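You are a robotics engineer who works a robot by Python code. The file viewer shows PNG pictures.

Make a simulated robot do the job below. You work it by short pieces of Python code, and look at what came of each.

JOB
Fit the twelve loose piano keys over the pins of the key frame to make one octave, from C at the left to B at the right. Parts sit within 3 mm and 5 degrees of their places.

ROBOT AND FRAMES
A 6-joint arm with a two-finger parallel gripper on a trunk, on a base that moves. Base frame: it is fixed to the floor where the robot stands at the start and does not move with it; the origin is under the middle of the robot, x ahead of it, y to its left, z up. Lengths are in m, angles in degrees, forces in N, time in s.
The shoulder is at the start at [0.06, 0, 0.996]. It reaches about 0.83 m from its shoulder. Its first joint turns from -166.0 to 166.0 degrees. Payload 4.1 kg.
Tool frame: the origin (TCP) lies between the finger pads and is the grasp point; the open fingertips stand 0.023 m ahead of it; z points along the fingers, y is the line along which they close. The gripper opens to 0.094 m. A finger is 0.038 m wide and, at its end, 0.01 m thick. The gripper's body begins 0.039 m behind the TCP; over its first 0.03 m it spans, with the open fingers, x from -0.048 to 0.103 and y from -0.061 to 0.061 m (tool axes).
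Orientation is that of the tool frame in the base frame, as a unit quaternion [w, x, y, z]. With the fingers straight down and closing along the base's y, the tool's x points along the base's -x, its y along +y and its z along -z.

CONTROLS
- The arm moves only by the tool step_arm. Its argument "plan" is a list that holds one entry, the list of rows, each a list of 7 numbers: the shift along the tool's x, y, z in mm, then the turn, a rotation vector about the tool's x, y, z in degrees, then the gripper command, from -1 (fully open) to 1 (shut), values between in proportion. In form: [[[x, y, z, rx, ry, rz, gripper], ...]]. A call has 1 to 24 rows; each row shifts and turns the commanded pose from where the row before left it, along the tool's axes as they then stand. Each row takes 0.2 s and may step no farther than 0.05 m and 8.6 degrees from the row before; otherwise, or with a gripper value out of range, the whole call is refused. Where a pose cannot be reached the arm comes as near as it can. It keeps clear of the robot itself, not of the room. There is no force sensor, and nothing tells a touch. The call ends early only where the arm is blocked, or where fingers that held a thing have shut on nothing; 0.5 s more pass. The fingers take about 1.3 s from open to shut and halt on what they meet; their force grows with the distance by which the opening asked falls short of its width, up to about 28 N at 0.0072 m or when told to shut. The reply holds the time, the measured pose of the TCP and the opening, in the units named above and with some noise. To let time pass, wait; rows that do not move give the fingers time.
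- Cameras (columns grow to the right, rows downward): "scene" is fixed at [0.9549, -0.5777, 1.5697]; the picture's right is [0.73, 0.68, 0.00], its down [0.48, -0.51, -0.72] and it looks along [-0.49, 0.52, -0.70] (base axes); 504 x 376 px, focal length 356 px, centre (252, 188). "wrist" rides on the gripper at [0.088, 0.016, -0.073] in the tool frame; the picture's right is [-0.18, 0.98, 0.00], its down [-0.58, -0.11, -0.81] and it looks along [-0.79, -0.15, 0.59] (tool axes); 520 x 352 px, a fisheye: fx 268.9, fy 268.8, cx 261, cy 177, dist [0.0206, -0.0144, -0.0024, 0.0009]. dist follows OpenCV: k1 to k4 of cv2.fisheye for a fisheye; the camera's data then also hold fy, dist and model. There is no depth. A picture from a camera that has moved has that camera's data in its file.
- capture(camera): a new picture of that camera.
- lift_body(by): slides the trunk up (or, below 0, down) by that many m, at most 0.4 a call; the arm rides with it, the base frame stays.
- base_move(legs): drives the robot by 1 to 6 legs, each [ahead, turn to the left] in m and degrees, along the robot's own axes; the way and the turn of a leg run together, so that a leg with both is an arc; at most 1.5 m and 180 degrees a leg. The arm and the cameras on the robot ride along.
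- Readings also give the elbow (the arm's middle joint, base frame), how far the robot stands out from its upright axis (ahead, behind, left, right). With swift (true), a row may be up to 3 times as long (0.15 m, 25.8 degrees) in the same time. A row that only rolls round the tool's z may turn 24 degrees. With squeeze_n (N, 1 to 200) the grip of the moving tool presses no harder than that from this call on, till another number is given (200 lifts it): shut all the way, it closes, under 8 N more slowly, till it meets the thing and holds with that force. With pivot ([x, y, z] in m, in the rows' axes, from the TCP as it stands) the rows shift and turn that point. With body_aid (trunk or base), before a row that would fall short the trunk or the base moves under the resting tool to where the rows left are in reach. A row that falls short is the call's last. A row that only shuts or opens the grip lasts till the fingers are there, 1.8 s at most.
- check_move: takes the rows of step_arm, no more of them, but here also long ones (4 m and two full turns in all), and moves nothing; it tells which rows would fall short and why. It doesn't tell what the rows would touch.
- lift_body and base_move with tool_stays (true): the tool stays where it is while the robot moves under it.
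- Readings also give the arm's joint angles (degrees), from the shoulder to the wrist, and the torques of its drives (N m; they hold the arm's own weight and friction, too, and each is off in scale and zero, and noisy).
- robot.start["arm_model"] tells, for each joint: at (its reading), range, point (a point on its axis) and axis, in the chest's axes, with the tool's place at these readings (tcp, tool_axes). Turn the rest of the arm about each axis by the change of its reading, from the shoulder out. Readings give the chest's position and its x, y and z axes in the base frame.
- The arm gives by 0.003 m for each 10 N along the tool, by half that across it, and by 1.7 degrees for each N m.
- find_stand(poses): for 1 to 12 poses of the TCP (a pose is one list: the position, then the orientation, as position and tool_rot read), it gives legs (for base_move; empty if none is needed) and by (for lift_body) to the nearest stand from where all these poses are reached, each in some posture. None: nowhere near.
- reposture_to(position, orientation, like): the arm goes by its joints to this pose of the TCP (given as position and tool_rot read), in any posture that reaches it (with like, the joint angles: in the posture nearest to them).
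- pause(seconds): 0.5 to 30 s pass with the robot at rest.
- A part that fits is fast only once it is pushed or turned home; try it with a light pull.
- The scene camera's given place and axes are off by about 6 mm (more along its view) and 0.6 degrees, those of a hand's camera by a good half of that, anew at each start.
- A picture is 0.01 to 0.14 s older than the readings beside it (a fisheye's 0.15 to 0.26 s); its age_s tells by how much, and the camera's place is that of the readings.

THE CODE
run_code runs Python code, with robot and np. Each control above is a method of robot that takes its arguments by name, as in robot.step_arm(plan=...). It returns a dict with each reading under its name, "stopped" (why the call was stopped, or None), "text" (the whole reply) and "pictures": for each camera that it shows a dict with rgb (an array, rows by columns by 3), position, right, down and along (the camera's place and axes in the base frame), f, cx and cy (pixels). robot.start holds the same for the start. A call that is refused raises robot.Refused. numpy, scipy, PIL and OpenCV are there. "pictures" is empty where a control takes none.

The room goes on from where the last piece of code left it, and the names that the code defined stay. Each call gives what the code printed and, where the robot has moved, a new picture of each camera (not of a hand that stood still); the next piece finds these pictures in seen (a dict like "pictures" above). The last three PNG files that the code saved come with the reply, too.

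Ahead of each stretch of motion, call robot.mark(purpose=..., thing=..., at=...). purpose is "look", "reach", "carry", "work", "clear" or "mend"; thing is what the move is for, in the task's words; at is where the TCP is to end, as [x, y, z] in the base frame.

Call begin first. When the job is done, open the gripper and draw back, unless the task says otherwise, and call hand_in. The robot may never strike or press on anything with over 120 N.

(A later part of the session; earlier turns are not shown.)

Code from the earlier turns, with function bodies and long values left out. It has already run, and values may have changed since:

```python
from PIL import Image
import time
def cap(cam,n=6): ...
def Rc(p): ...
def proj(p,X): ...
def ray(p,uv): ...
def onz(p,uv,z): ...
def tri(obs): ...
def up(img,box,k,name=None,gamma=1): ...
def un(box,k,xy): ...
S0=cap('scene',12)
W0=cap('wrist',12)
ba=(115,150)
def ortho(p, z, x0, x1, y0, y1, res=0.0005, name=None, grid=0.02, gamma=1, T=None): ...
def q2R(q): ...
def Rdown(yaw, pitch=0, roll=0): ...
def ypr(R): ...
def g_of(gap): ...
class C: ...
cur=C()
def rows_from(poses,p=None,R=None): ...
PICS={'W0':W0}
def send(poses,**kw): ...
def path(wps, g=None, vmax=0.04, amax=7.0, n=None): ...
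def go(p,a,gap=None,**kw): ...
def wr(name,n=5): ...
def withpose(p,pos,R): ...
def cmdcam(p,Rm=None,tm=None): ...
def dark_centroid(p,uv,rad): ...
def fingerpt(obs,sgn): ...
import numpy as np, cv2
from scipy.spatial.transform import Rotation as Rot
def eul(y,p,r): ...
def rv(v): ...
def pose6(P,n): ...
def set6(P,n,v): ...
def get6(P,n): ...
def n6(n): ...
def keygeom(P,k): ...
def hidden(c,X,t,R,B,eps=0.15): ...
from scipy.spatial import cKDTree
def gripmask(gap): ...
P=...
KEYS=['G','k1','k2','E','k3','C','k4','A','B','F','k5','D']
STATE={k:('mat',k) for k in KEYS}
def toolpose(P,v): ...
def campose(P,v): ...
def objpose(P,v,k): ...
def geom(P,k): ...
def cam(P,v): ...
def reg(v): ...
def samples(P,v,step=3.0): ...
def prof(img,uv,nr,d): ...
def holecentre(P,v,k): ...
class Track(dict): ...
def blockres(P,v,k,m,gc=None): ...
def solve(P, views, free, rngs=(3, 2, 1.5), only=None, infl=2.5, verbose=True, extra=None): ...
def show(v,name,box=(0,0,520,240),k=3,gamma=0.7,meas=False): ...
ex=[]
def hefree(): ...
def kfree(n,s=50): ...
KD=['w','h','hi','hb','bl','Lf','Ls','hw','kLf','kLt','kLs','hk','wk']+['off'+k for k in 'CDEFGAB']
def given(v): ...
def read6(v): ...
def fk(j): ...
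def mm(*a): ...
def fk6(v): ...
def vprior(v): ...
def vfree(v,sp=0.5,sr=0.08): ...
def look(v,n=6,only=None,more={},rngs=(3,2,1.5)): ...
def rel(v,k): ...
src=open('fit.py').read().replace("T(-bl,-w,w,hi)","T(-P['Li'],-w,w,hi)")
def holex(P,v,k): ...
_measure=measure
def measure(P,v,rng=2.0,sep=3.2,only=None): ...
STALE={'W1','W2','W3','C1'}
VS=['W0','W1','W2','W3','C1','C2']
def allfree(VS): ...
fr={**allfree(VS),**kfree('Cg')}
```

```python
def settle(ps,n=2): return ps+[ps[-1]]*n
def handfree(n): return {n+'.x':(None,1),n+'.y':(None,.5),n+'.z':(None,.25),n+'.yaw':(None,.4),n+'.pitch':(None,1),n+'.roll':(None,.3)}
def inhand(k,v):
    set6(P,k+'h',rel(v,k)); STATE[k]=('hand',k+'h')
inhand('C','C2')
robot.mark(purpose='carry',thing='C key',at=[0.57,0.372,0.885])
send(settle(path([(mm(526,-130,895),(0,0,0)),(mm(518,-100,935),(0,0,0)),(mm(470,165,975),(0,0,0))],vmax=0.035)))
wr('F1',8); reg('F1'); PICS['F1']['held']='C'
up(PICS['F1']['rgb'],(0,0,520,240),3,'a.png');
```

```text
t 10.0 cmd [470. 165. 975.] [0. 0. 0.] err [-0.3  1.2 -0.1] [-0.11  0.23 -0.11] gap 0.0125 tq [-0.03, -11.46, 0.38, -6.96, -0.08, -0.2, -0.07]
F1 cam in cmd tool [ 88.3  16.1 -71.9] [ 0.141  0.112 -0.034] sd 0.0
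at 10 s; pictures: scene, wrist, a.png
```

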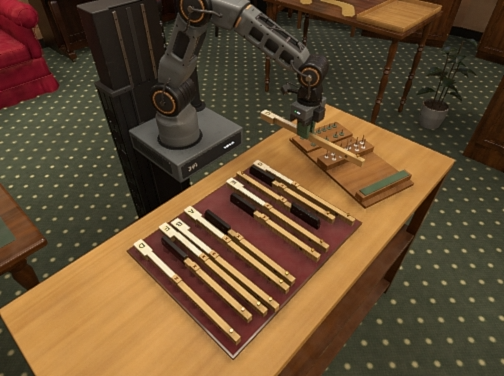

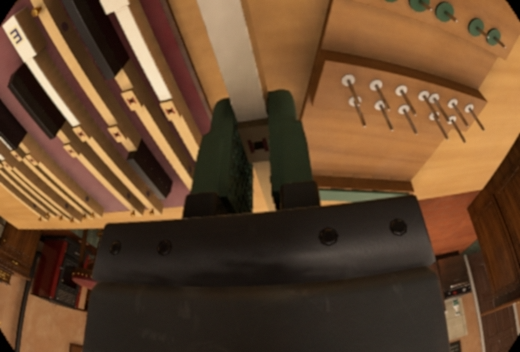

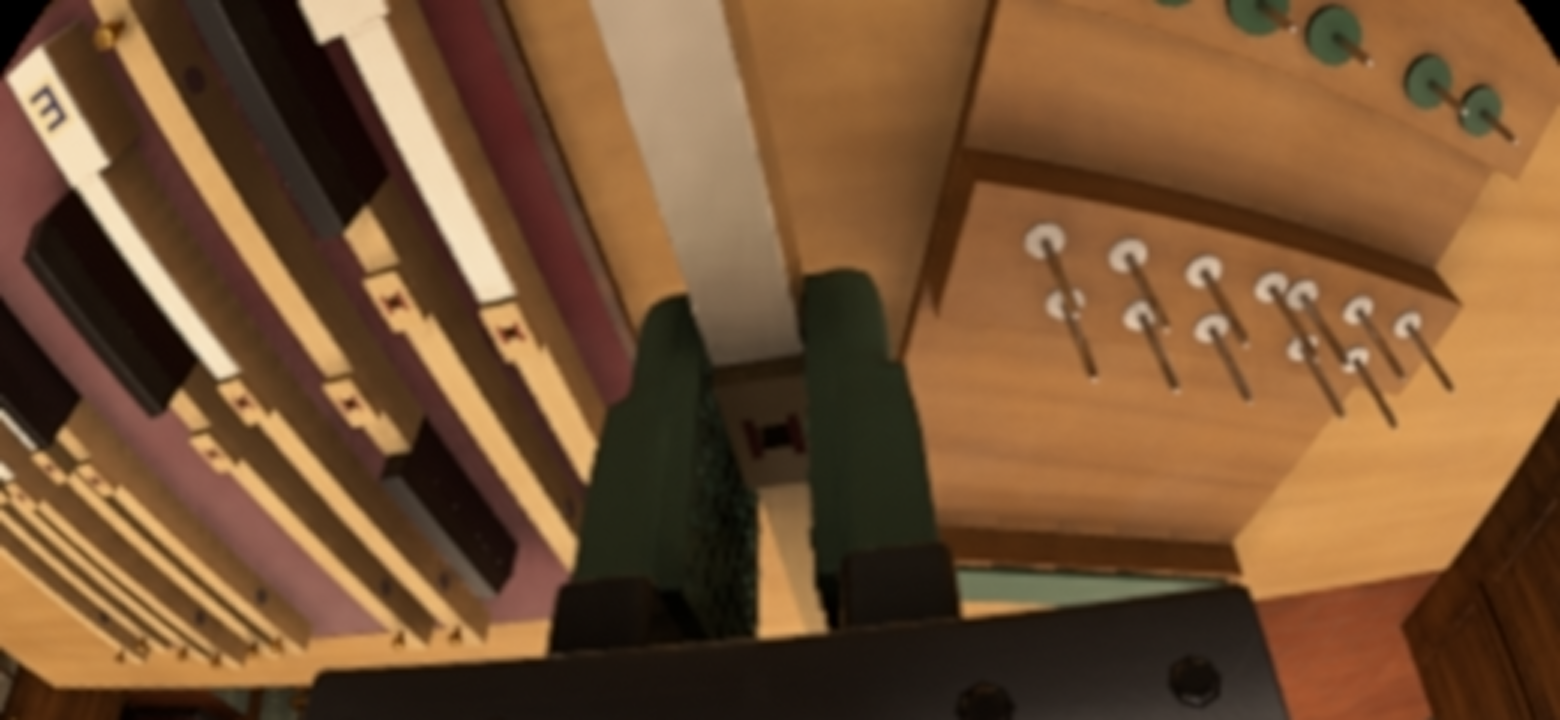

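```python
set6(P,'F1',vprior('F1'))
sd=solve(P,['F1'],{**vfree('F1',2,.2)},rngs=(4,3,2,1.5)); print(get6(P,'F1').round(2),vprior('F1').round(2))
PICS['S0']=S0; reg('S0'); S0['state']=dict(W0['state']); set6(P,'sc',[0]*6)
m=np.ones((376,504),bool); m[100:365,115:430]=False; S0['mask']=m
exs=[]
for k,xy in dict(D=(307,643),k5=(400,581),F=(447,534),B=(494,520),A=(557,443),k4=(616,430),C=(671,355),k3=(746,335),E=(766,279),k2=(838,245),k1=(838,179),G=(902,167)).items():
    i=len(keygeom(P,k)[0])-1; q=un(ba,5,xy); exs.append(('S0',k,np.array([(0,i,0,*q,1,0,0,.15),(0,i,0,*q,0,1,0,.15)])))
scfree={n:(0,8 if i<3 else .7) for i,n in enumerate(n6('sc'))}
solve(P,['S0'],scfree,rngs=(2,),only=[],extra=exs); solve(P,['S0'],{**scfree,'bias2':(0,.5)},rngs=(2,1.5,1.5),extra=exs); print(get6(P,'sc').round(2),P['bias2'])
cS,cF=cam(P,'S0'),cam(P,'F1'); bb=(275,105); TP={}
for n,a,c in [('B',(412,414),(1044,241)),('A',(464,393),(1128,256)),('C',(696,301),(1409,325)),('Bb',(472,431),(1064,304)),('Db',(707,338),(1354,360)),('Ctip',(709,239),(1451,389)),('Atip',(477,327),(1167,330)),('fDb',(533,229),(1480,110)),('fGb',(409,274),(1334,35)),('fGbtip',(413,246),(1370,63)),('fDbtip',(543,200),(1514,141)),('bal fr top',(340,421),(976,181)),('bal fr bot',(338,460),(962,148)),('bal br top',(418,493),(938,318)),('bal bl top',(792,334),(1404,394)),('fro bl top',(621,233),(1518,178))]:
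    X,e=tri([(cS,un(bb,8,a)),(cF,un((0,0),3,c))]); TP[n]=X; print(n,X.round(1),e)
d=TP['C']-TP['B']; yaw=np.degrees(np.arctan2(-d[0],d[1])); print(yaw,np.linalg.norm(d)/11)
o=(TP['C']+TP['B'])/2; Rf=eul(yaw,0,0); print(o)
for n,X in TP.items(): print(n,((X-o)@Rf).round(1))
for z in(0,-2,-4):
  print(z,[((onz(cS,un(bb,8,a),o[2]+z)-o)@Rf).round(1) for a in[(680,683),(727,722),(1075,555),(1033,518),(645,701),(704,747),(1093,561)]])
for z in(-18,-20,-22):
  print(z,[((onz(cS,un(bb,8,a),o[2]+z)-o)@Rf).round(1) for a in[(724,815),(1110,622),(115,270)]])
```

```text
n 857 med 0.34 out 0.012
[-0.33  0.81 -1.29 -0.15  0.06 -0.07] [-0.08  0.08 -0.37 -0.08  0.1  -0.11]
n 24 med 0.71 out 0.042
n 555 med 0.27 out 0.004
[ 1.14 -6.48 -0.71  0.2   0.24  0.6 ] 0.3294339025743236
B [516.7 233.4 853.9] [array([ 0., -0.]), array([-0. ,  0.1])]
A [524.3 259.5 854. ] [array([ 0.1, -0.1]), array([-0.3, -0.1])]
C [559.8 378.6 854. ] [array([ 0., -0.]), array([-0. ,  0.1])]
Bb [540.6 240.3 854.4] [array([ 0., -0.]), array([-0. ,  0.1])]
Db [576.5 358.8 853.8] [array([-0.1,  0.1]), array([0.2, 0.3])]
Ctip [559.1 377.1 886.7] [array([ 0.1, -0.2]), array([-0.5, -0.3])]
Atip [524.4 259.5 887.7] [array([ 0.2, -0.2]), array([-0.9, -0.6])]
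fDb [475.  388.1 844.9] [array([-0., -0.]), array([0. , 0.1])]
fGb [455.3 322.2 845.6] [array([ 0.1, -0.1]), array([-0.2, -0. ])]
fGbtip [455.7 322.6 861.6] [array([ 0.4, -0.4]), array([-1.9, -1.3])]
fDbtip [476.3 389.9 860.7] [array([ 0.2, -0.2]), array([-0.8, -0.5])]
bal fr top [496.3 214.4 850.3] [array([ 0.2, -0.1]), array([-0.5, -0.3])]
bal fr bot [497.1 214.9 829.8] [array([-0.1,  0. ]), array([0.4, 0.4])]
bal br top [544.2 200.6 849.2] [array([ 0.3, -0.2]), array([-0.8, -0.6])]
bal bl top [598.6 392.8 850.9] [array([ 0.3, -0.4]), array([-1. , -0.7])]
fro bl top [501.4 420.6 840.3] [array([ 0.2, -0.3]), array([-1. , -0.6])]
-16.505202431915816 13.76536062741573
[538.24079949 305.99491225 853.96658942]
B [ -0.  -75.7  -0.1]
A [ -0.2 -48.6   0. ]
C [-0.  75.7  0.1]
Bb [ 20.9 -62.3   0.4]
Db [21.6 61.5 -0.1]
Ctip [-0.2 74.1 32.7]
Atip [ -0.  -48.5  33.7]
fDb [-83.9  60.7  -9.1]
fGb [-84.1  -8.1  -8.4]
fGbtip [-83.8  -7.6   7.6]
fDbtip [-83.2  62.9   6.8]
bal fr top [-14.2 -99.7  -3.6]
bal fr bot [-13.5 -99.  -24.2]
bal br top [ 35.6 -99.4  -4.8]
bal bl top [ 33.2 100.4  -3.1]
fro bl top [-67.9  99.4 -13.6]
0 [array([171. , -90.1,   0. ]), array([194.4, -89.4,   0. ]), array([193.3,  88.5,   0. ]), array([170. ,  91.2,   0. ]), array([ 171.7, -107.4,    0. ]), array([ 199.8, -105.3,    0. ]), array([199.1,  91.7,   0. ])]
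-2 [array([169.6, -88.3,  -2. ]), array([193.2, -87.6,  -2. ]), array([192. ,  90.8,  -2. ]), array([168.7,  93.5,  -2. ]), array([ 170.3, -105.7,   -2. ]), array([ 198.5, -103.5,   -2. ]), array([197.8,  94. ,  -2. ])]
-4 [array([168.3, -86.5,  -4. ]), array([191.9, -85.8,  -4. ]), array([190.7,  93.1,  -4. ]), array([167.3,  95.8,  -4. ]), array([ 169. , -103.9,   -4. ]), array([ 197.2, -101.7,   -4. ]), array([196.6,  96.3,  -4. ])]
-18 [array([ 217.3, -106.9,  -18. ]), array([215.4,  90.8, -18. ]), array([-160.1, -108. ,  -18. ])]
-20 [array([ 216.1, -105.2,  -20. ]), array([214.2,  93. , -20. ]), array([-162.3, -106.3,  -20. ])]
-22 [array([ 214.9, -103.5,  -22. ]), array([213. ,  95.3, -22. ]), array([-164.5, -104.6,  -22. ])]
at 10 s; pictures: none, as the robot has not moved
```

```python
SLOT=dict(C=0,D=2,E=4,F=5,G=7,A=9,B=11); BL=[1,3,6,8,10]
def slotxy(P,i): return (P['xk'] if i in BL else 0.),(5.5-i)*P['pitch']
_ca=np.linspace(0,2*np.pi,17); _cc=np.c_[np.cos(_ca),np.sin(_ca)]*1.013
def framegeom(P):
    S=[];B=[];g=[0]
    def add(a,b,kind=0,new=True):
        g[0]+=new; S.append((*a,*b,kind,g[0]))
    def box(x0,x1,w,z0,z1,kinds=(0,2,0,0)):
        add((x0,-w,z1),(x0,w,z1),kinds[0]);add((x1,-w,z1),(x1,w,z1),kinds[1])
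        for s in(-1,1):
            add((x0,s*w,z1),(x1,s*w,z1),kinds[2])
            for x in(x0,x1): add((x,s*w,z0),(x,s*w,z1),9)
        add((x0,-w,z0),(x0,w,z0),kinds[3]);add((x1,-w,z0),(x1,w,z0),kinds[3])
        B.append((x0,x1,-w,w,z0-.3,z1))
    W=P['fw'];zb=P['zb']
    box(P['x0'],P['x1'],W,P['zt'],zb,(2,2,2,2))
    for s in(-1,1): add((P['x0'],s*W,P['zt']),(P['x1'],s*W,P['zt']),2)
    box(P['f0'],P['f1'],W,zb,P['zf'],(2,2,2,2));box(P['b0'],P['b1'],W,zb,P['zr'],(0,2,2,0));box(P['r0'],P['r1'],W,zb,P['zk'],(0,2,2,0));box(P['g0'],P['g1'],P['gw'],P['zk'],P['zg'],(0,0,0,2))
    def circ(x,y,z,r,kind):
        g[0]+=1; q=_cc*r+[x,y]
        for a,b in zip(q[:-1],q[1:]): add((*a,z),(*b,z),kind,False)
    wi=0
    for i in range(12):
        x,y=slotxy(P,i); circ(x,y,0,P['rw'],5); add((x,y,0),(x,y,P['zp']),1)
        if i in BL: xf,yf=P['xfk'],y
        else: xf,yf=P['xfw'],(3-wi)*P['pitch']*12/7; wi+=1
        circ(xf,yf,P['zfw'],P['rf'],5); add((xf,yf,P['zfw']),(xf,yf,P['zfp']),1)
    return np.array(S),np.array(B)
P.update(pitch=13.75,xk=21.,fw=99.5,zb=-24.,zt=-31.,x0=-166.,x1=213.,f0=-160.,f1=-68.,zf=-13.,b0=-14.,b1=35.,zr=-3.,r0=166.,r1=196.,zk=-6.,g0=168.,g1=192.,gw=89.5,zg=-2.,rw=5.,zp=33.,xfk=-84.,xfw=-136.,zfw=-9.,rf=9.,zfp=7.5)
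set6(P,'fr',[*o,yaw,0,0]); STATE['fr']=('fix','fr')
for v in('F1','S0','W0'): PICS[v]['state']['fr']=STATE['fr']
send(settle(path([(mm(520,280,955),(-10,0,0))],vmax=0.035)))
wr('F2',8); reg('F2'); PICS['F2']['held']='C'; set6(P,'F2',vprior('F2'))
show('F1','a.png',(290,0,520,200),6);show('F2','b.png',(100,0,460,200),4);show('S0','c.png',(275,105,425,220),8)
```

```text
t 11.8 cmd [520. 280. 955.] [-10.   0.   0.] err [-1.9 -0.1  1. ] [-0.1  0.   0. ] gap 0.0125 tq [0.29, -16.56, 0.37, -6.79, -0.12, -0.17, -0.11]
F2 cam in cmd tool [ 88.99  15.79 -71.8 ] [-0.06  -0.101 -0.035] sd 5.551115123125783e-17
at 12 s; pictures: scene, wrist, a.png, b.png, c.png
```

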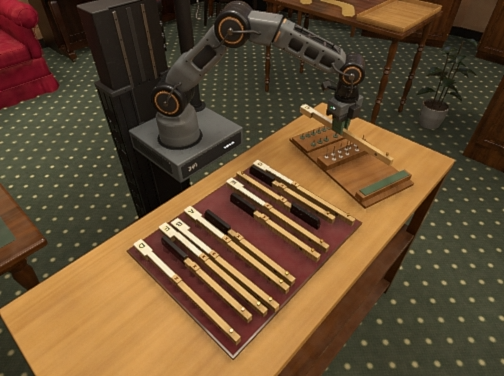

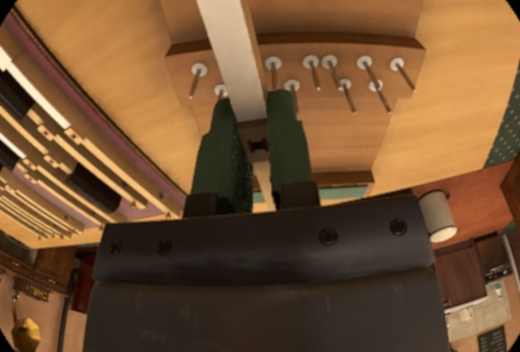

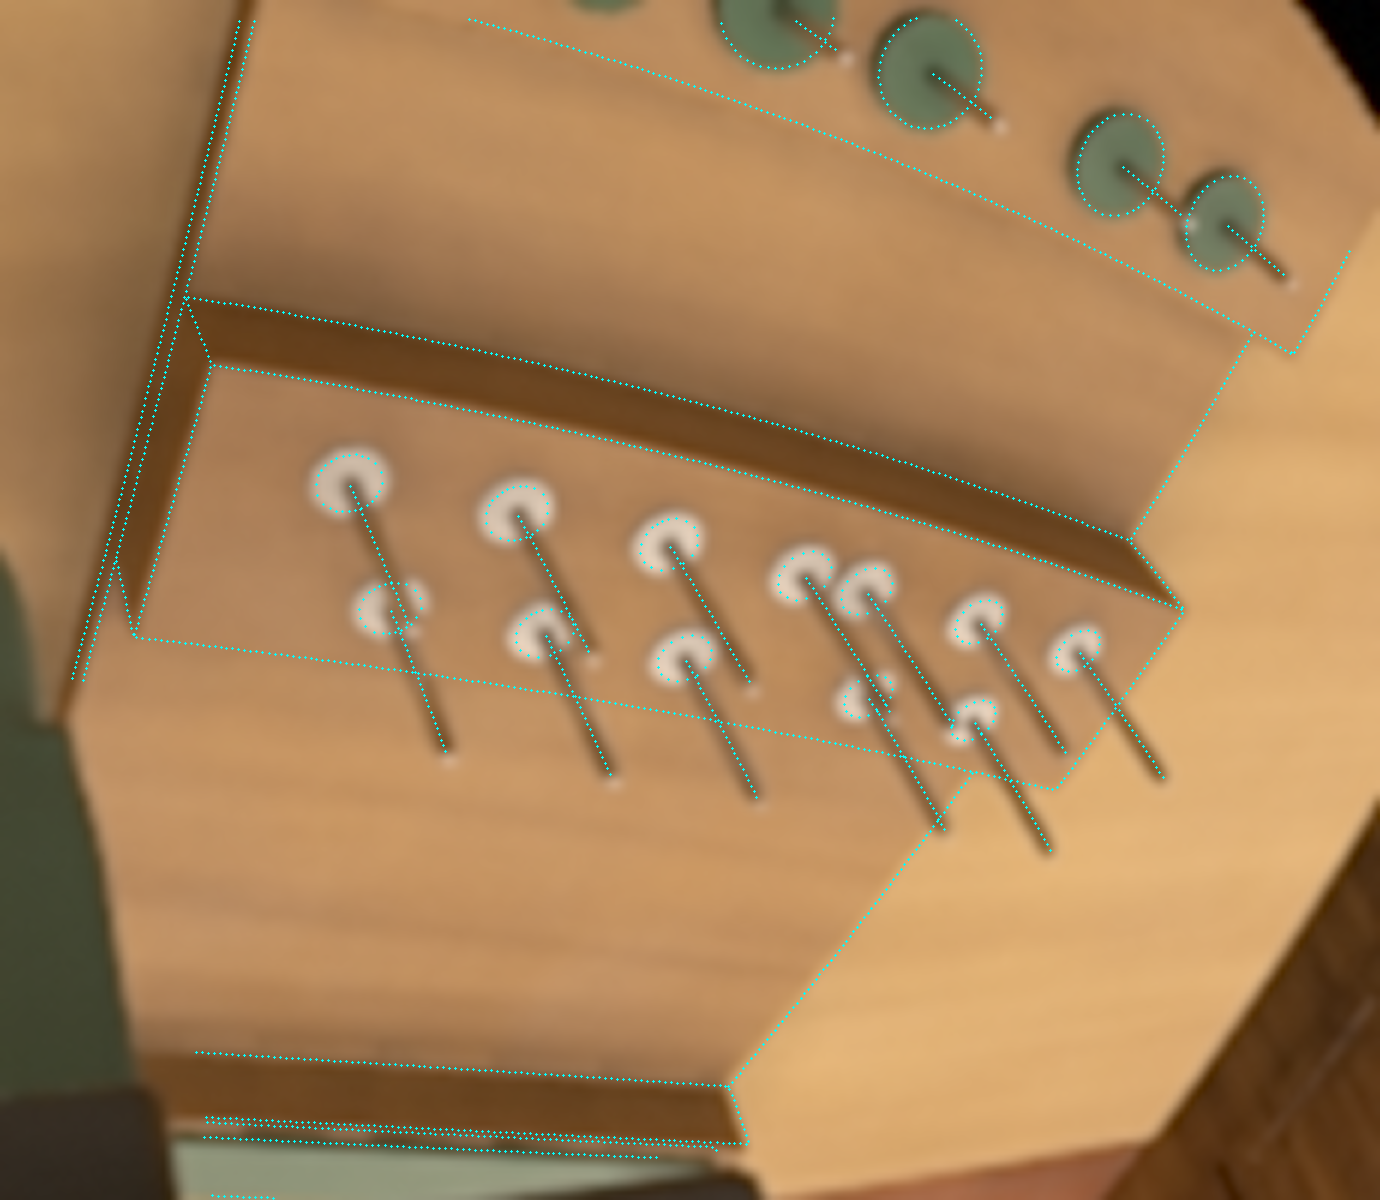

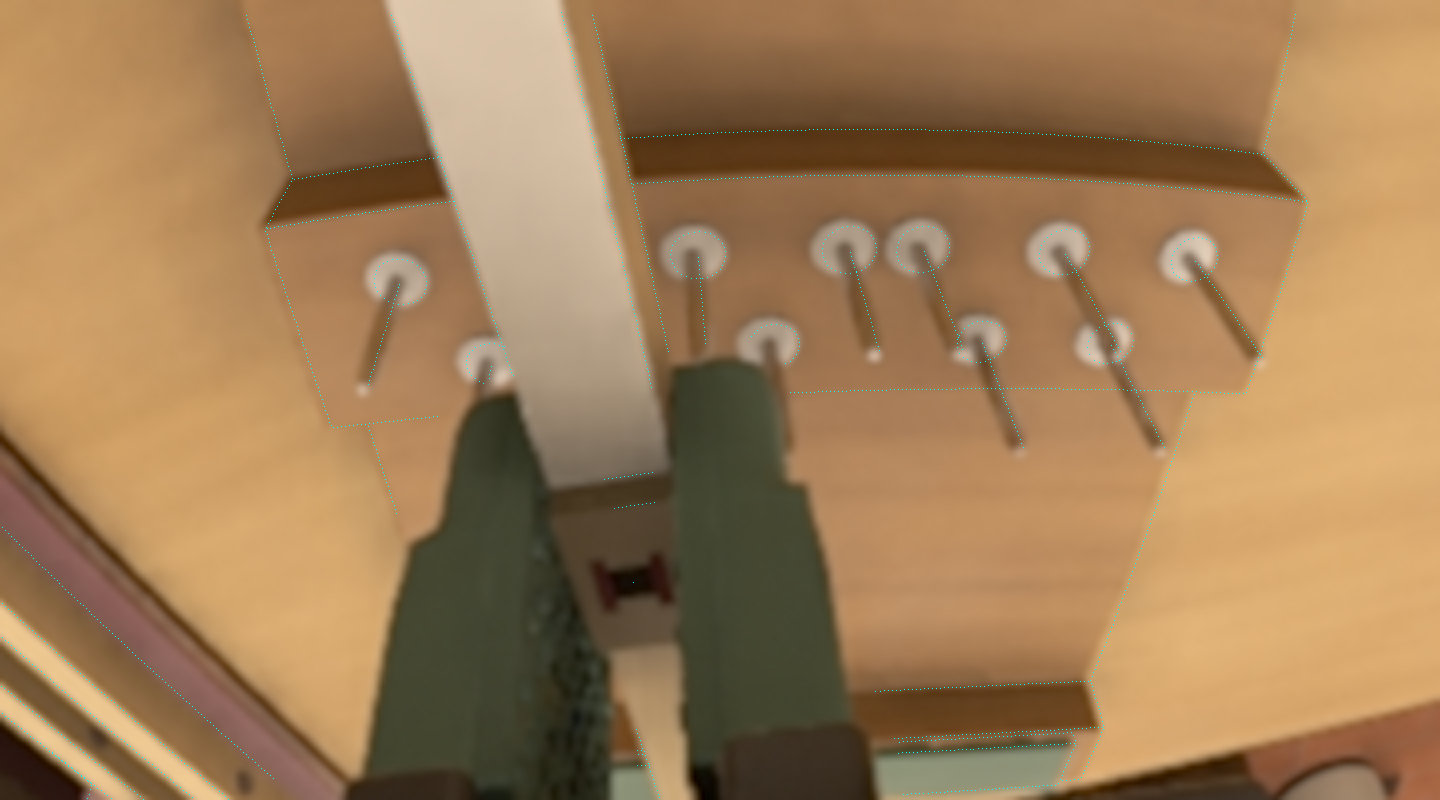

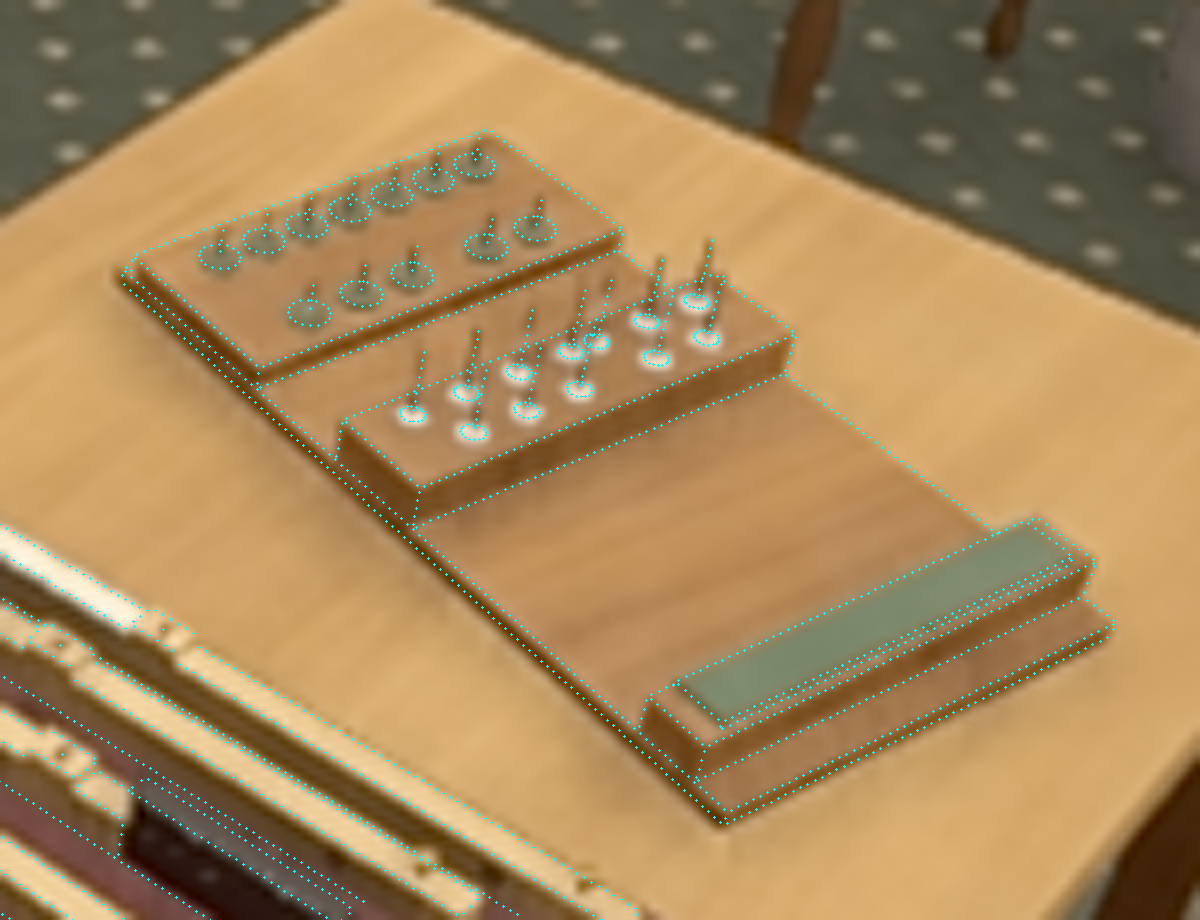

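```python
_fg=framegeom
def framegeom(P):
    S,B=_fg(P); T=[]
    pins=S[(S[:,6]==1)]
    for s in pins: T.append((*s[3:6],*s[3:6],4,s[7]))
    return np.r_[S,np.array(T)],B
def tips(P,v,rng):
    objs,o,uv,nr=samples(P,v); out=[]; p=PICS[v]
    if 'fr' not in objs or p.get('model')!='fisheye': return np.zeros((0,9))
    b=p['lin'][...,2]; b=cv2.GaussianBlur(b,(0,0),.6)-cv2.GaussianBlur(b,(0,0),1.6); tr=cKDTree(uv); gid=o[:,0]*10000+o[:,11]
    for i in np.where(o[:,9]==4)[0]:
        if not (gid[tr.query_ball_point(uv[i],4.5)]==gid[i]).all(): continue
        d=np.arange(-rng,rng+.01,.05); U,V=np.meshgrid(uv[i,0]+d,uv[i,1]+d)
        a=cv2.remap(b,U.astype(np.float32),V.astype(np.float32),cv2.INTER_LANCZOS4); m=np.unravel_index(a.argmax(),a.shape)
        if a[m]>0.04 and min(m)>1 and max(m)<len(d)-2:
            for n in((1,0),(0,1)): out.append((0,o[i,1],0,U[m],V[m],*n,0,0.15))
    return np.array(out).reshape(-1,9)
def measure(P,v,rng=2.0,sep=3.2,only=None):
    m=_measure(P,v,rng,sep,only); k=PICS[v].get('held')
    if k and k in m and k[0]!='k' and -25<rel(v,k)[0]<8:
        h=holex(P,v,k)
        if h is not None: m[k]=np.r_[m[k],h]
    if 'fr' in m:
        kind=framegeom(P)[0][m['fr'][:,1].astype(int),6]
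        m['fr']=np.r_[m['fr'][kind!=4],tips(P,v,rng)]
    return m
P.update(zp=34.5,zfp=9.,rw=5.6)
FD='pitch xk fw zb zt x0 x1 f0 f1 zf b0 b1 zr r0 r1 zk g0 g1 gw zg rw zp xfk xfw zfw rf zfp'.split()
frfree={'fr.x':(None,20),'fr.y':(None,20),'fr.z':(None,20),'fr.yaw':(None,5)}
solve(P,['F2'],vfree('F2',2,.2),rngs=(3,2))
VS=['W0','W1','W2','W3','C1','C2','F1','F2']
fr={**allfree(VS),**kfree('Cg'),**scfree,'bias2':(0,.5),**frfree,**{n:(None,3) for n in FD},**handfree('Ch')}
t=time.time(); sd=solve(P,VS+['S0'],fr,rngs=(2,1.5,1.5),extra=ex+exs); print(time.time()-t)
for n in VS: print(n,np.round(get6(P,n),2),np.round(vprior(n),2))
for n in['he','sc','fr','Ch']: print(n,np.round(get6(P,n),2))
print({n:round(P[n],2) for n in KD+['zmat','bias']}); print({n:(round(P[n],2),float(sd[n].round(2))) for n in FD}); print(rel('C2','C').round(2))
show('F1','a.png',(290,0,520,200),6,meas=True);show('F2','b.png',(150,0,440,200),5,meas=True)
```

```text
n 950 med 0.56 out 0.075
n 9941 med 0.35 out 0.008
11.371879816055298
W0 [ 0.32 -0.24 -0.03 -0.03 -0.07  0.  ] [-0.05 -0.25 -0.24 -0.05 -0.04 -0.  ]
W1 [-2.03 -0.55 -0.5  -0.02  0.21 -0.1 ] [-0.31  0.28 -0.39  0.01  0.04  0.  ]
W2 [-3.58 -1.19  2.38 -0.    0.38 -0.08] [-0.19  0.36  0.81 -0.    0.14 -0.05]
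W3 [-1.47 -1.06  1.64 -0.08  0.31 -0.1 ] [ 0.59  0.21  0.61 -0.03  0.14 -0.06]
C1 [-0.36 -0.84  4.26 -0.14  0.18 -0.07] [ 0.51  0.1  -0.54 -0.12  0.1  -0.1 ]
C2 [ 0.3  -0.09 -0.37 -0.14  0.05 -0.11] [ 0.53  0.1  -0.46 -0.12  0.04 -0.1 ]
F1 [-0.39  0.16 -1.05 -0.09  0.09 -0.1 ] [-0.08  0.08 -0.37 -0.08  0.1  -0.11]
F2 [-0.38 -0.03  0.25 -0.07 -0.14  0.  ] [-0.6  -0.17 -0.09 -0.08 -0.09  0.01]
he [-1.14  0.67  0.16  0.16 -0.15 -0.28]
sc [-0.39 -6.81 -1.37  0.15  0.19  0.63]
fr [538.32 305.14 853.66 -16.58   0.     0.  ]
Ch [ -4.82   0.3  -31.23  -0.11   0.03  -0.16]
{'w': 12.44, 'h': 20.33, 'hi': 22.1, 'hb': 25.37, 'bl': 10.99, 'Lf': 158.56, 'Ls': 108.9, 'hw': 22.26, 'kLf': 127.28, 'kLt': 120.92, 'kLs': 32.82, 'hk': 33.78, 'wk': 9.18, 'offC': -5.08, 'offD': -0.94, 'offE': 2.9, 'offF': -6.8, 'offG': -2.84, 'offA': 1.14, 'offB': 4.97, 'Li': 12.11, 'zmat': 825.57, 'bias': 0.34}
{'pitch': (13.68, 0.03), 'xk': (21.01, 0.1), 'fw': (99.58, 0.22), 'zb': (-23.95, 0.22), 'zt': (-35.11, 0.47), 'x0': (-166.01, 3.0), 'x1': (213.0, 3.0), 'f0': (-159.43, 2.7), 'f1': (-67.58, 0.25), 'zf': (-11.72, 0.48), 'b0': (-14.61, 0.13), 'b1': (34.88, 0.27), 'zr': (-1.77, 0.23), 'r0': (166.25, 0.42), 'r1': (195.46, 0.72), 'zk': (-4.37, 1.23), 'g0': (168.2, 1.07), 'g1': (194.33, 1.93), 'gw': (89.72, 1.03), 'zg': (-0.8, 1.22), 'rw': (5.62, 0.04), 'zp': (34.51, 0.19), 'xfk': (-83.96, 0.2), 'xfw': (-136.0, 3.0), 'zfw': (-10.22, 0.24), 'rf': (10.3, 0.11), 'zfp': (9.9, 0.4)}
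[ -4.47   0.23 -31.56  -0.13  -0.05   0.11]
at 12 s; pictures: a.png, b.png
```

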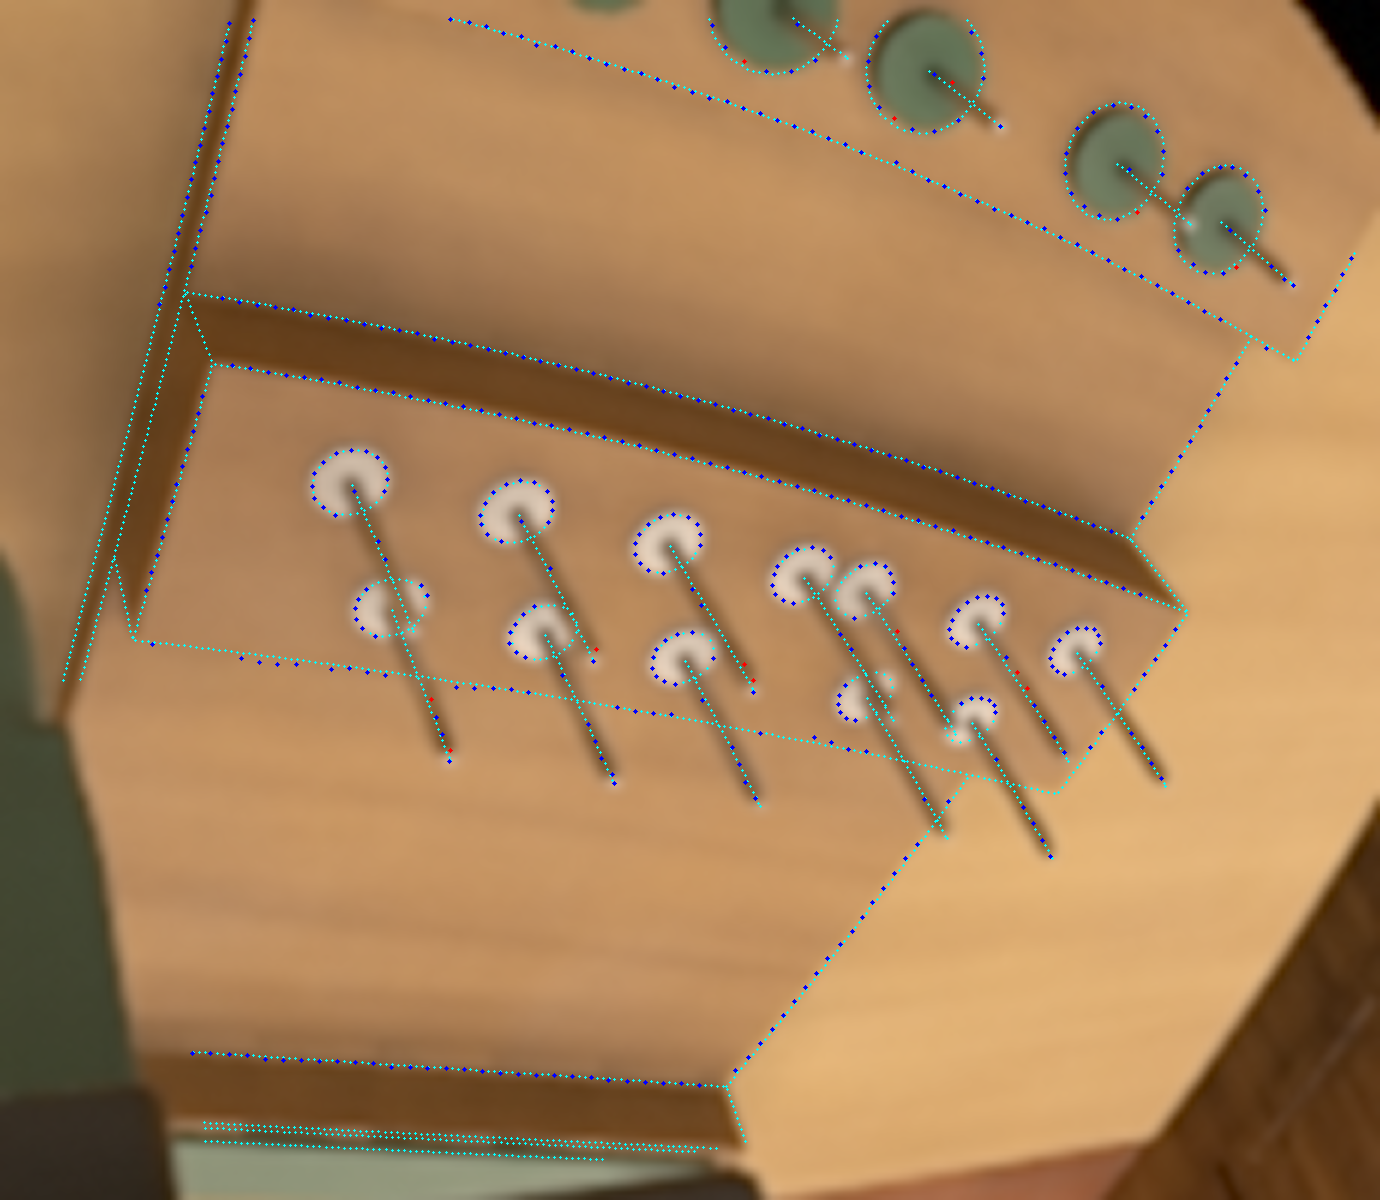

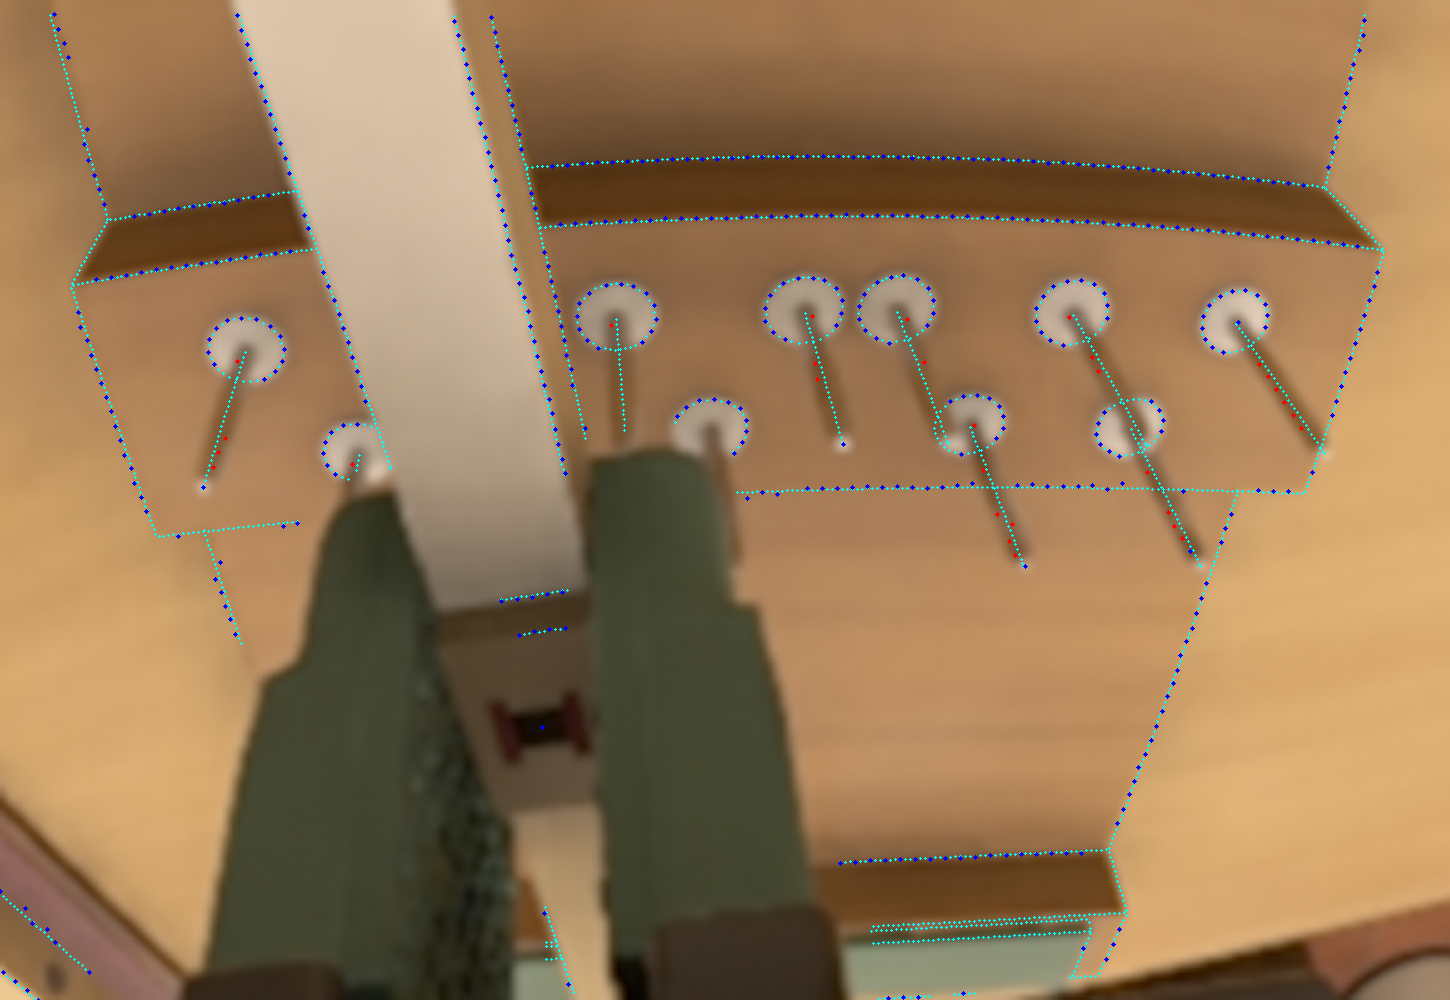

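```python
_m2=measure
def measure(P,v,rng=2.0,sep=3.2,only=None):
    m=_m2(P,v,rng,sep,only)
    if 'fr' in m:
        kind=framegeom(P)[0][m['fr'][:,1].astype(int),6]; m['fr'][kind==1,8]=1.0
    return m
def toolfor(k,slot,z,d=(0,0,0,0,0,0)):
    tf,Rf=pose6(P,'fr'); th,Rh=pose6(P,k+'h'); x,y=slotxy(P,slot)
    tk=tf+Rf@(np.array([x,y,z])+d[:3]); Rk=Rf@eul(*d[3:]); Rt=Rk@Rh.T
    return (tk-Rt@th)/1000, Rot.from_matrix(Rt).as_euler('ZYX',degrees=True)
def infr(v,k,slot):
    tf,Rf=pose6(P,'fr'); t,R=objpose(P,v,k); x,y=slotxy(P,slot)
    return np.r_[Rf.T@(t-tf)-[x,y,0],Rot.from_matrix(Rf.T@R).as_euler('ZYX',degrees=True)]
send(settle(path([toolfor('C',0,50,(-5,-15,0,1,0,0)),toolfor('C',0,39)],vmax=0.03),3))
def look(v,held=None,n=6,only=None,more={},rngs=(4,2.5,1.5)):
    wr(v,n); reg(v); set6(P,v,vprior(v)); PICS[v]['held']=held
    sd=solve(P,[v],{**vfree(v,1,.15),**more},rngs=rngs,only=only)
    print(' fit',np.round(get6(P,v),2),'sd',np.round([sd[n] for n in n6(v)],2),'prior',np.round(vprior(v),2),'fk',np.round(fk6(v),2))
    return sd
look('F3','C'); print(infr('F3','C',0).round(2)); show('F3','a.png',(0,0,400,220),4,meas=True)
```

```text
t 13.5 cmd [564.3 375.5 923.9] [-16.47  -0.03   0.16] err [ 0.3  0.1 -1.2] [ 0.14  0.01 -0.28] gap 0.0125 tq [0.28, -20.35, 0.48, -7.06, -0.08, -0.09, -0.2]
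F3 cam in cmd tool [ 86.53  16.22 -70.61] [ 0.267  0.091 -0.318] sd 5.551115123125783e-17
n 679 med 0.38 out 0.01
 fit [ 0.39 -0.52 -0.93  0.1   0.03 -0.21] sd [0.12 0.09 0.18 0.04 0.06 0.03] prior [ 0.77 -0.19 -1.08  0.15  0.07 -0.22] fk [ 1.32 -0.01 -0.84  0.17  0.08 -0.16]
[ 0.54 -0.51 38.06  0.1  -0.03 -0.2 ]
at 14 s; pictures: scene, wrist, a.png
```

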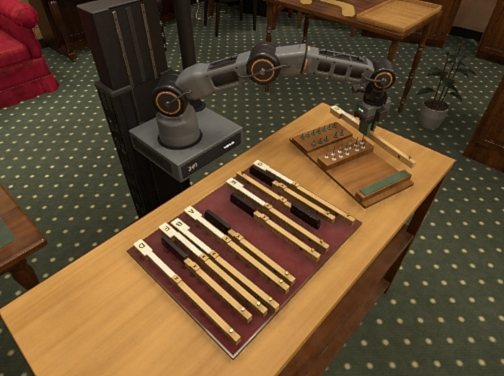

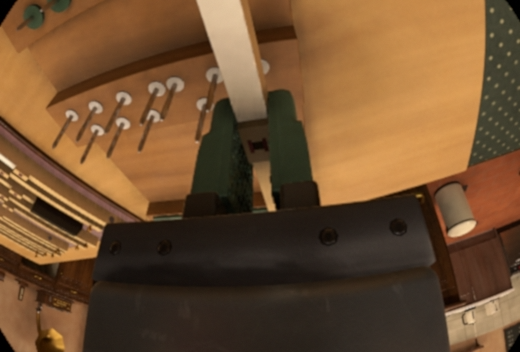

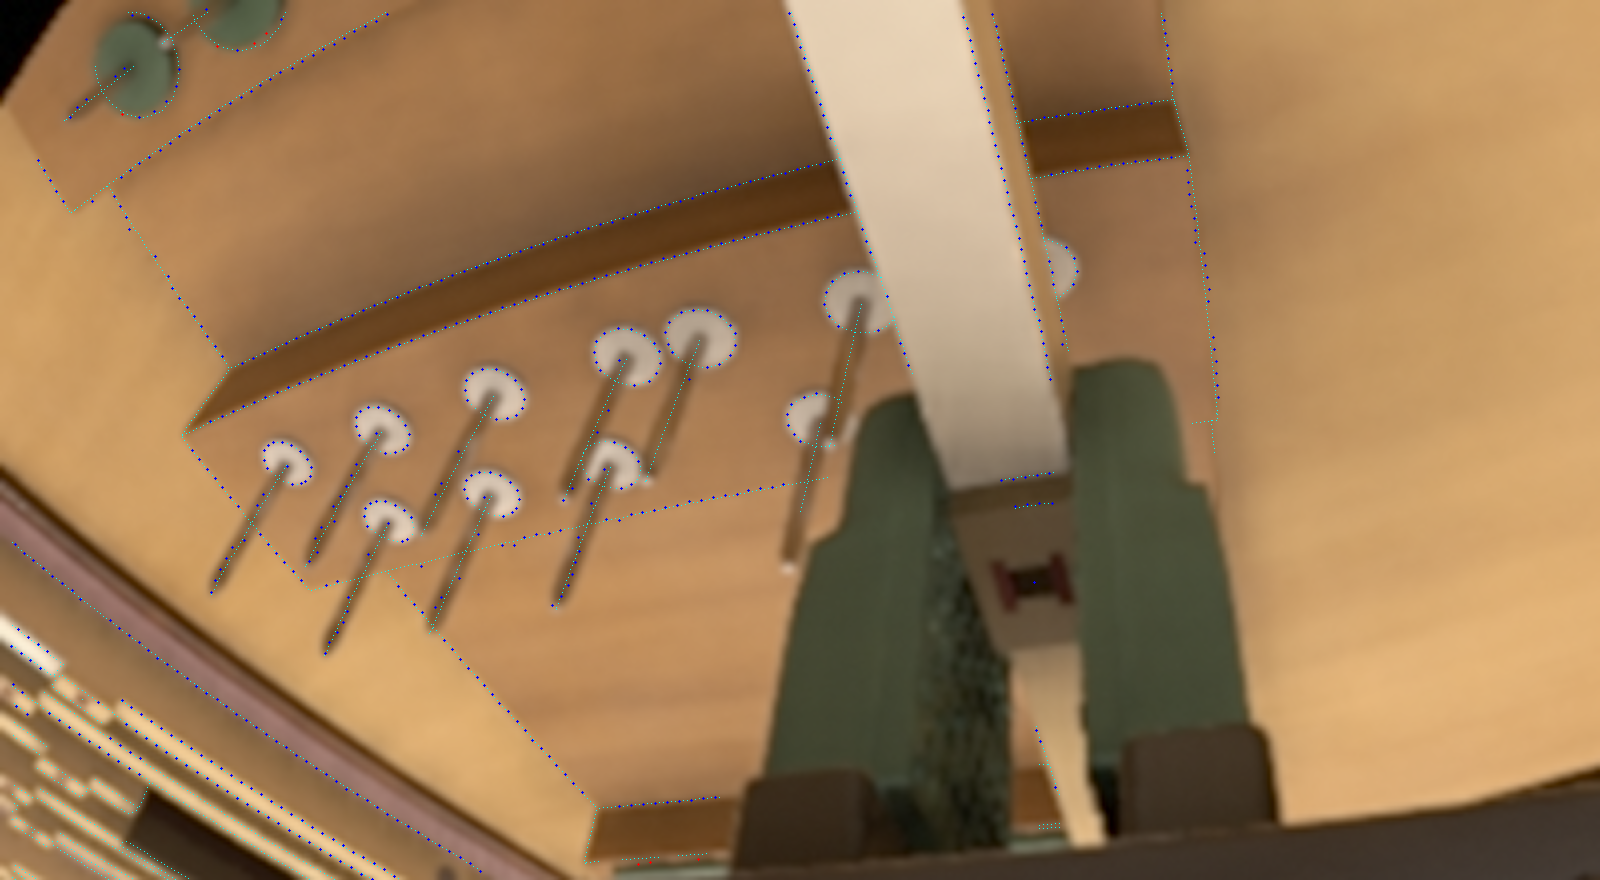

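```python
VS.append('F3')
fr={**allfree(VS),**kfree('Cg'),**scfree,'bias2':(0,.5),**frfree,**{n:(None,3) for n in FD},**handfree('Ch')}
sd=solve(P,VS+['S0'],fr,rngs=(1.5,),extra=ex+exs)
e=infr('F3','C',0); print(e.round(2),get6(P,'fr').round(2),get6(P,'Ch').round(2),rel('C2','C').round(2))
corr=-(e-[0,0,39,0,0,0]); corr[2]=0.5
def down(k,slot,zs,d,ns=2,g=None):
    ps=[]
    for z in zs:
        p,a=toolfor(k,slot,z,d); ps.append((p,Rdown(*a),cur.g if g is None else g))
    return send(settle(ps,ns))
down('C',0,[38.5,37.5,36,34,32,30,28],corr)
look('F4','C'); print(infr('F4','C',0).round(2))
def slip(v,k):
    Q=dict(P); solve(Q,[v],handfree(k+'h'),rngs=(4,2,1.5),only=[k],verbose=False); d=get6(Q,k+'h')-get6(P,k+'h'); print(' slip',d.round(2)); return d
slip('F4','C');
```

```text
n 10626 med 0.35 out 0.004
[ 0.44 -0.56 38.22  0.12 -0.05 -0.28] [538.49 305.33 853.47 -16.59   0.     0.  ] [ -4.93   0.33 -31.2   -0.11   0.    -0.22] [ -4.53   0.27 -31.6   -0.15  -0.06   0.11]
t 15.4 cmd [564.3 376.2 913.2] [-16.61   0.04   0.49] err [0.5 1.3 0.6] [-0.19 -0.22 -0.12] gap 0.0125 tq [0.58, -20.38, 0.46, -7.19, -0.17, -0.17, -0.17]
F4 cam in cmd tool [ 87.76  17.12 -72.63] [ 0.018 -0.27   0.117] sd 1.1102230246251565e-16
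n 641 med 0.33 out 0.008
 fit [ 0.71 -0.16  0.04 -0.24 -0.23 -0.19] sd [0.12 0.09 0.17 0.04 0.06 0.03] prior [ 0.51  0.35  0.29 -0.18 -0.22 -0.13] fk [ 1.29 -0.18 -0.17 -0.2  -0.16 -0.18]
[ 0.44  0.57 28.52 -0.37 -0.23  0.16]
 slip [-0.04 -0.02  0.   -0.02  0.07 -0.01]
at 15 s; pictures: scene, wrist
```

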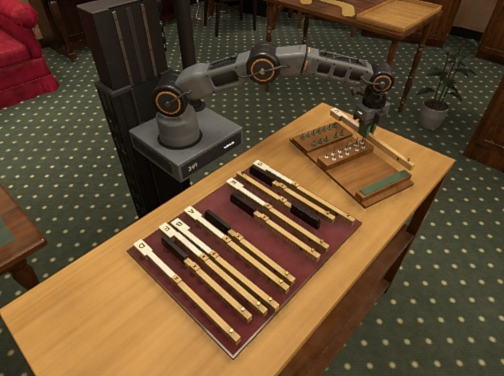

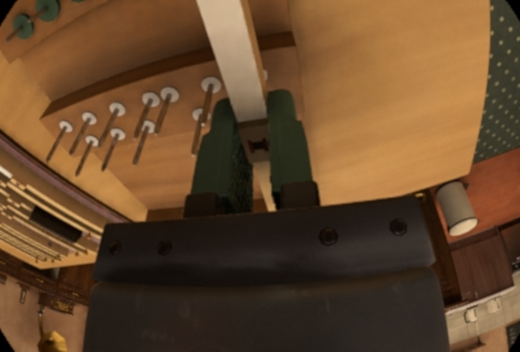

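```python
JI=[0,1,3,4,5,6]; CH=np.array([0.0005,-0.0003,0.9955])
def q7(q): j=np.zeros(7); j[JI]=q; return j
def err6(p,R,p0,R0_): return np.r_[(p-p0)*1000,Rot.from_matrix(R@R0_.T).as_rotvec(degrees=True)[::-1]]
def jac(q):
    p0,R_=fk(q7(q)); return np.array([err6(*fk(q7(q+0.01*e)),p0,R_)/0.01 for e in np.eye(6)]).T
def ik(p,R,q):
    q=np.array(q,float)
    for _ in range(8):
        pp,RR=fk(q7(q)); e=err6(p-CH,R,pp,RR); q=q+np.clip(np.linalg.solve(jac(q),e),-15,15)
        if abs(e).max()<1e-3: break
    return q
def jrep(v):
    rd=PICS[v]['rd']; qr=np.array(rd['joint angles'])[JI]; q=ik(*PICS[v]['cmd'],qr)
    print(v,'q',q.round(2),'dq',np.linalg.solve(jac(q),get6(P,v)).round(2),'read-q',(qr-q).round(2),rd['chest position'],rd['chest axes'][2])
for v in['W0','C2','F1','F2','F3','F4']: jrep(v)
```

```text
W0 q [ 53.09 -18.75 118.29   0.    80.46 -53.09] dq [ 0.02  0.04 -0.02  0.06 -0.07 -0.01] read-q [-0.09  0.15 -0.09 -0.   -0.06  0.09] [0.0007, -0.0009, 0.9955] [0.0, 0.0, 1.0]
C2 q [ 15.6   34.72  96.96   0.    48.31 -15.7 ] dq [-0.04  0.12 -0.11 -0.17  0.02  0.28] read-q [-0.1   0.18 -0.36 -0.1   0.29  0.3 ] [0.0007, -0.0009, 0.9955] [0.0, 0.0, 1.0]
F1 q [-21.98  17.56 101.18   0.    61.26  21.99] dq [-0.06  0.1   0.05 -0.06 -0.03  0.16] read-q [-0.02  0.24 -0.08 -0.    0.14  0.01] [0.0007, -0.0008, 0.9955] [0.0, 0.0001, 1.0]
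F2 q [-31.39  36.02  76.35   0.    67.63  41.39] dq [-0.04 -0.13  0.16 -0.06 -0.15  0.13] read-q [-0.01 -0.12  0.15 -0.   -0.13  0.01] [0.0007, -0.0008, 0.9955] [0.0, 0.0001, 1.0]
F3 q [-36.7   60.53  38.43   0.08  80.89  53.17] dq [ 0.01  0.37 -0.53 -0.15  0.32 -0.1 ] read-q [ 0.    0.67 -1.13 -0.08  0.61 -0.17] [0.0008, -0.0007, 0.9955] [0.0001, 0.0002, 1.0]
F4 q [-36.68  60.72  39.88   0.34  79.02  53.23] dq [-0.03  0.1  -0.19 -0.29  0.02  0.33] read-q [-0.02  0.38 -0.68 -0.24  0.28  0.27] [0.0007, -0.0007, 0.9955] [0.0, 0.0002, 1.0]
at 15 s; pictures: none, as the robot has not moved
```

```python
corr=np.array([-0.7,0.15,0,0.12,0.1,0.1])
down('C',0,[26.5,24,20.5,17,14,12.5],corr)
look('F5','C'); e=infr('F5','C',0); print(e.round(2),'front y',round(e[1]-np.radians(e[3])*136,2)); slip('F5','C'); jrep('F5')
```

```text
t 17.1 cmd [564.  376.  897.2] [-16.36   0.1    0.32] err [-0.1  2.4 15.3] [ 0.15 -1.22 -0.04] gap 0.0125 tq [1.23, -5.13, 0.32, 1.63, 0.24, -0.32, -0.14]
F5 cam in cmd tool [ 90.38  16.28 -85.  ] [-0.03  -1.274 -0.172] sd 0.0
n 326 med 0.59 out 0.089
 fit [ 0.96 -0.46  8.51  0.08 -1.05 -0.24] sd [0.24 0.14 0.26 0.11 0.12 0.06] prior [-0.14  0.56  8.8   0.08 -1.06 -0.31] fk [ 0.42  0.55 15.36  0.13 -1.22 -0.43]
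[ 0.93  0.02 20.93  0.2  -0.97  0.17] front y -0.45
 slip [-0.02 -0.02  0.01 -0.01  0.04 -0.01]
F5 q [-36.7   61.39  41.36   0.28  77.05  53.01] dq [-0.14 -1.    0.43 -0.84 -0.12  0.25] read-q [-0.3  -0.39 -1.46 -1.08  1.25  0.39] [-0.0009, -0.0012, 0.9966] [-0.0018, -0.0009, 1.0]
at 17 s; pictures: scene, wrist
```

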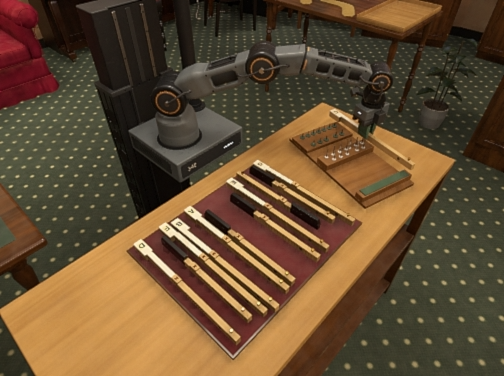

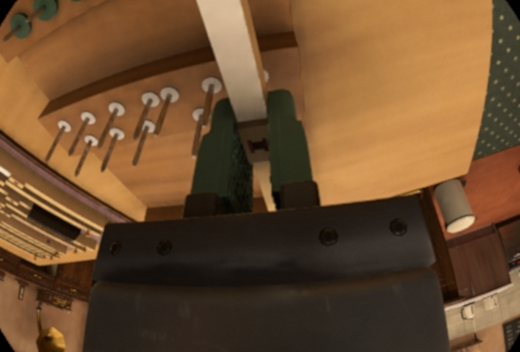

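```python
def vprior(v):
    g=given(v);r=read6(v); m=np.r_[0.55*g[:3]+0.45*r[:3],0.5*g[3:]+0.5*r[3:]]
    m[:3]=m[:3]-np.clip(m[:3]*0.4,-.5,.5)
    return m
set6(P,'F5',vprior('F5')); solve(P,['F5'],vfree('F5',1,.15),rngs=(4,2.5,1.5))
print(get6(P,'F5').round(2),infr('F5','C',0).round(2)); show('F5','a.png',(0,0,400,220),4,meas=True)
a=np.hstack([up(PICS[v]['rgb'],b,16,gamma=.5) for v,b in[('W3',(251,92,281,122)),('C1',(241,123,271,153)),('F5',(243,130,273,160))]]); Image.fromarray(a).save('b.png')
print(cur.r['text'])
```

```text
n 639 med 0.34 out 0.005
[ 0.17 -0.29 14.59 -0.   -1.3  -0.41] [ 0.28 -0.09 26.98  0.11 -1.26  0.08]
time_s: 17.1
position: [0.5639, 0.3784, 0.9125]
tool_rot: [0.01, 0.141, 0.99, 0.001]
finger_gap: 0.0125
joint angles: [-37.0, 61.0, 0.0, 39.9, -0.8, 78.3, 53.4]
joint torques: [1.23, -5.13, 0.32, 1.63, 0.24, -0.32, -0.14]
elbow: [0.2911, 0.1719, 1.1167]
joints allow a turn about the tool's z of: [120.0, -220.0]
trunk travel left (down, up): [-0.426, 0.164]
robot x, y, heading: [0.0, 0.001, -0.1]
stands out: [0.614, 0.255, 0.441, 0.268]
chest position: [-0.0009, -0.0012, 0.9966]
chest axes: [[1.0, 0.0001, 0.0018], [-0.0001, 1.0, 0.0009], [-0.0018, -0.0009, 1.0]]
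at 17 s; pictures: a.png, b.png
```

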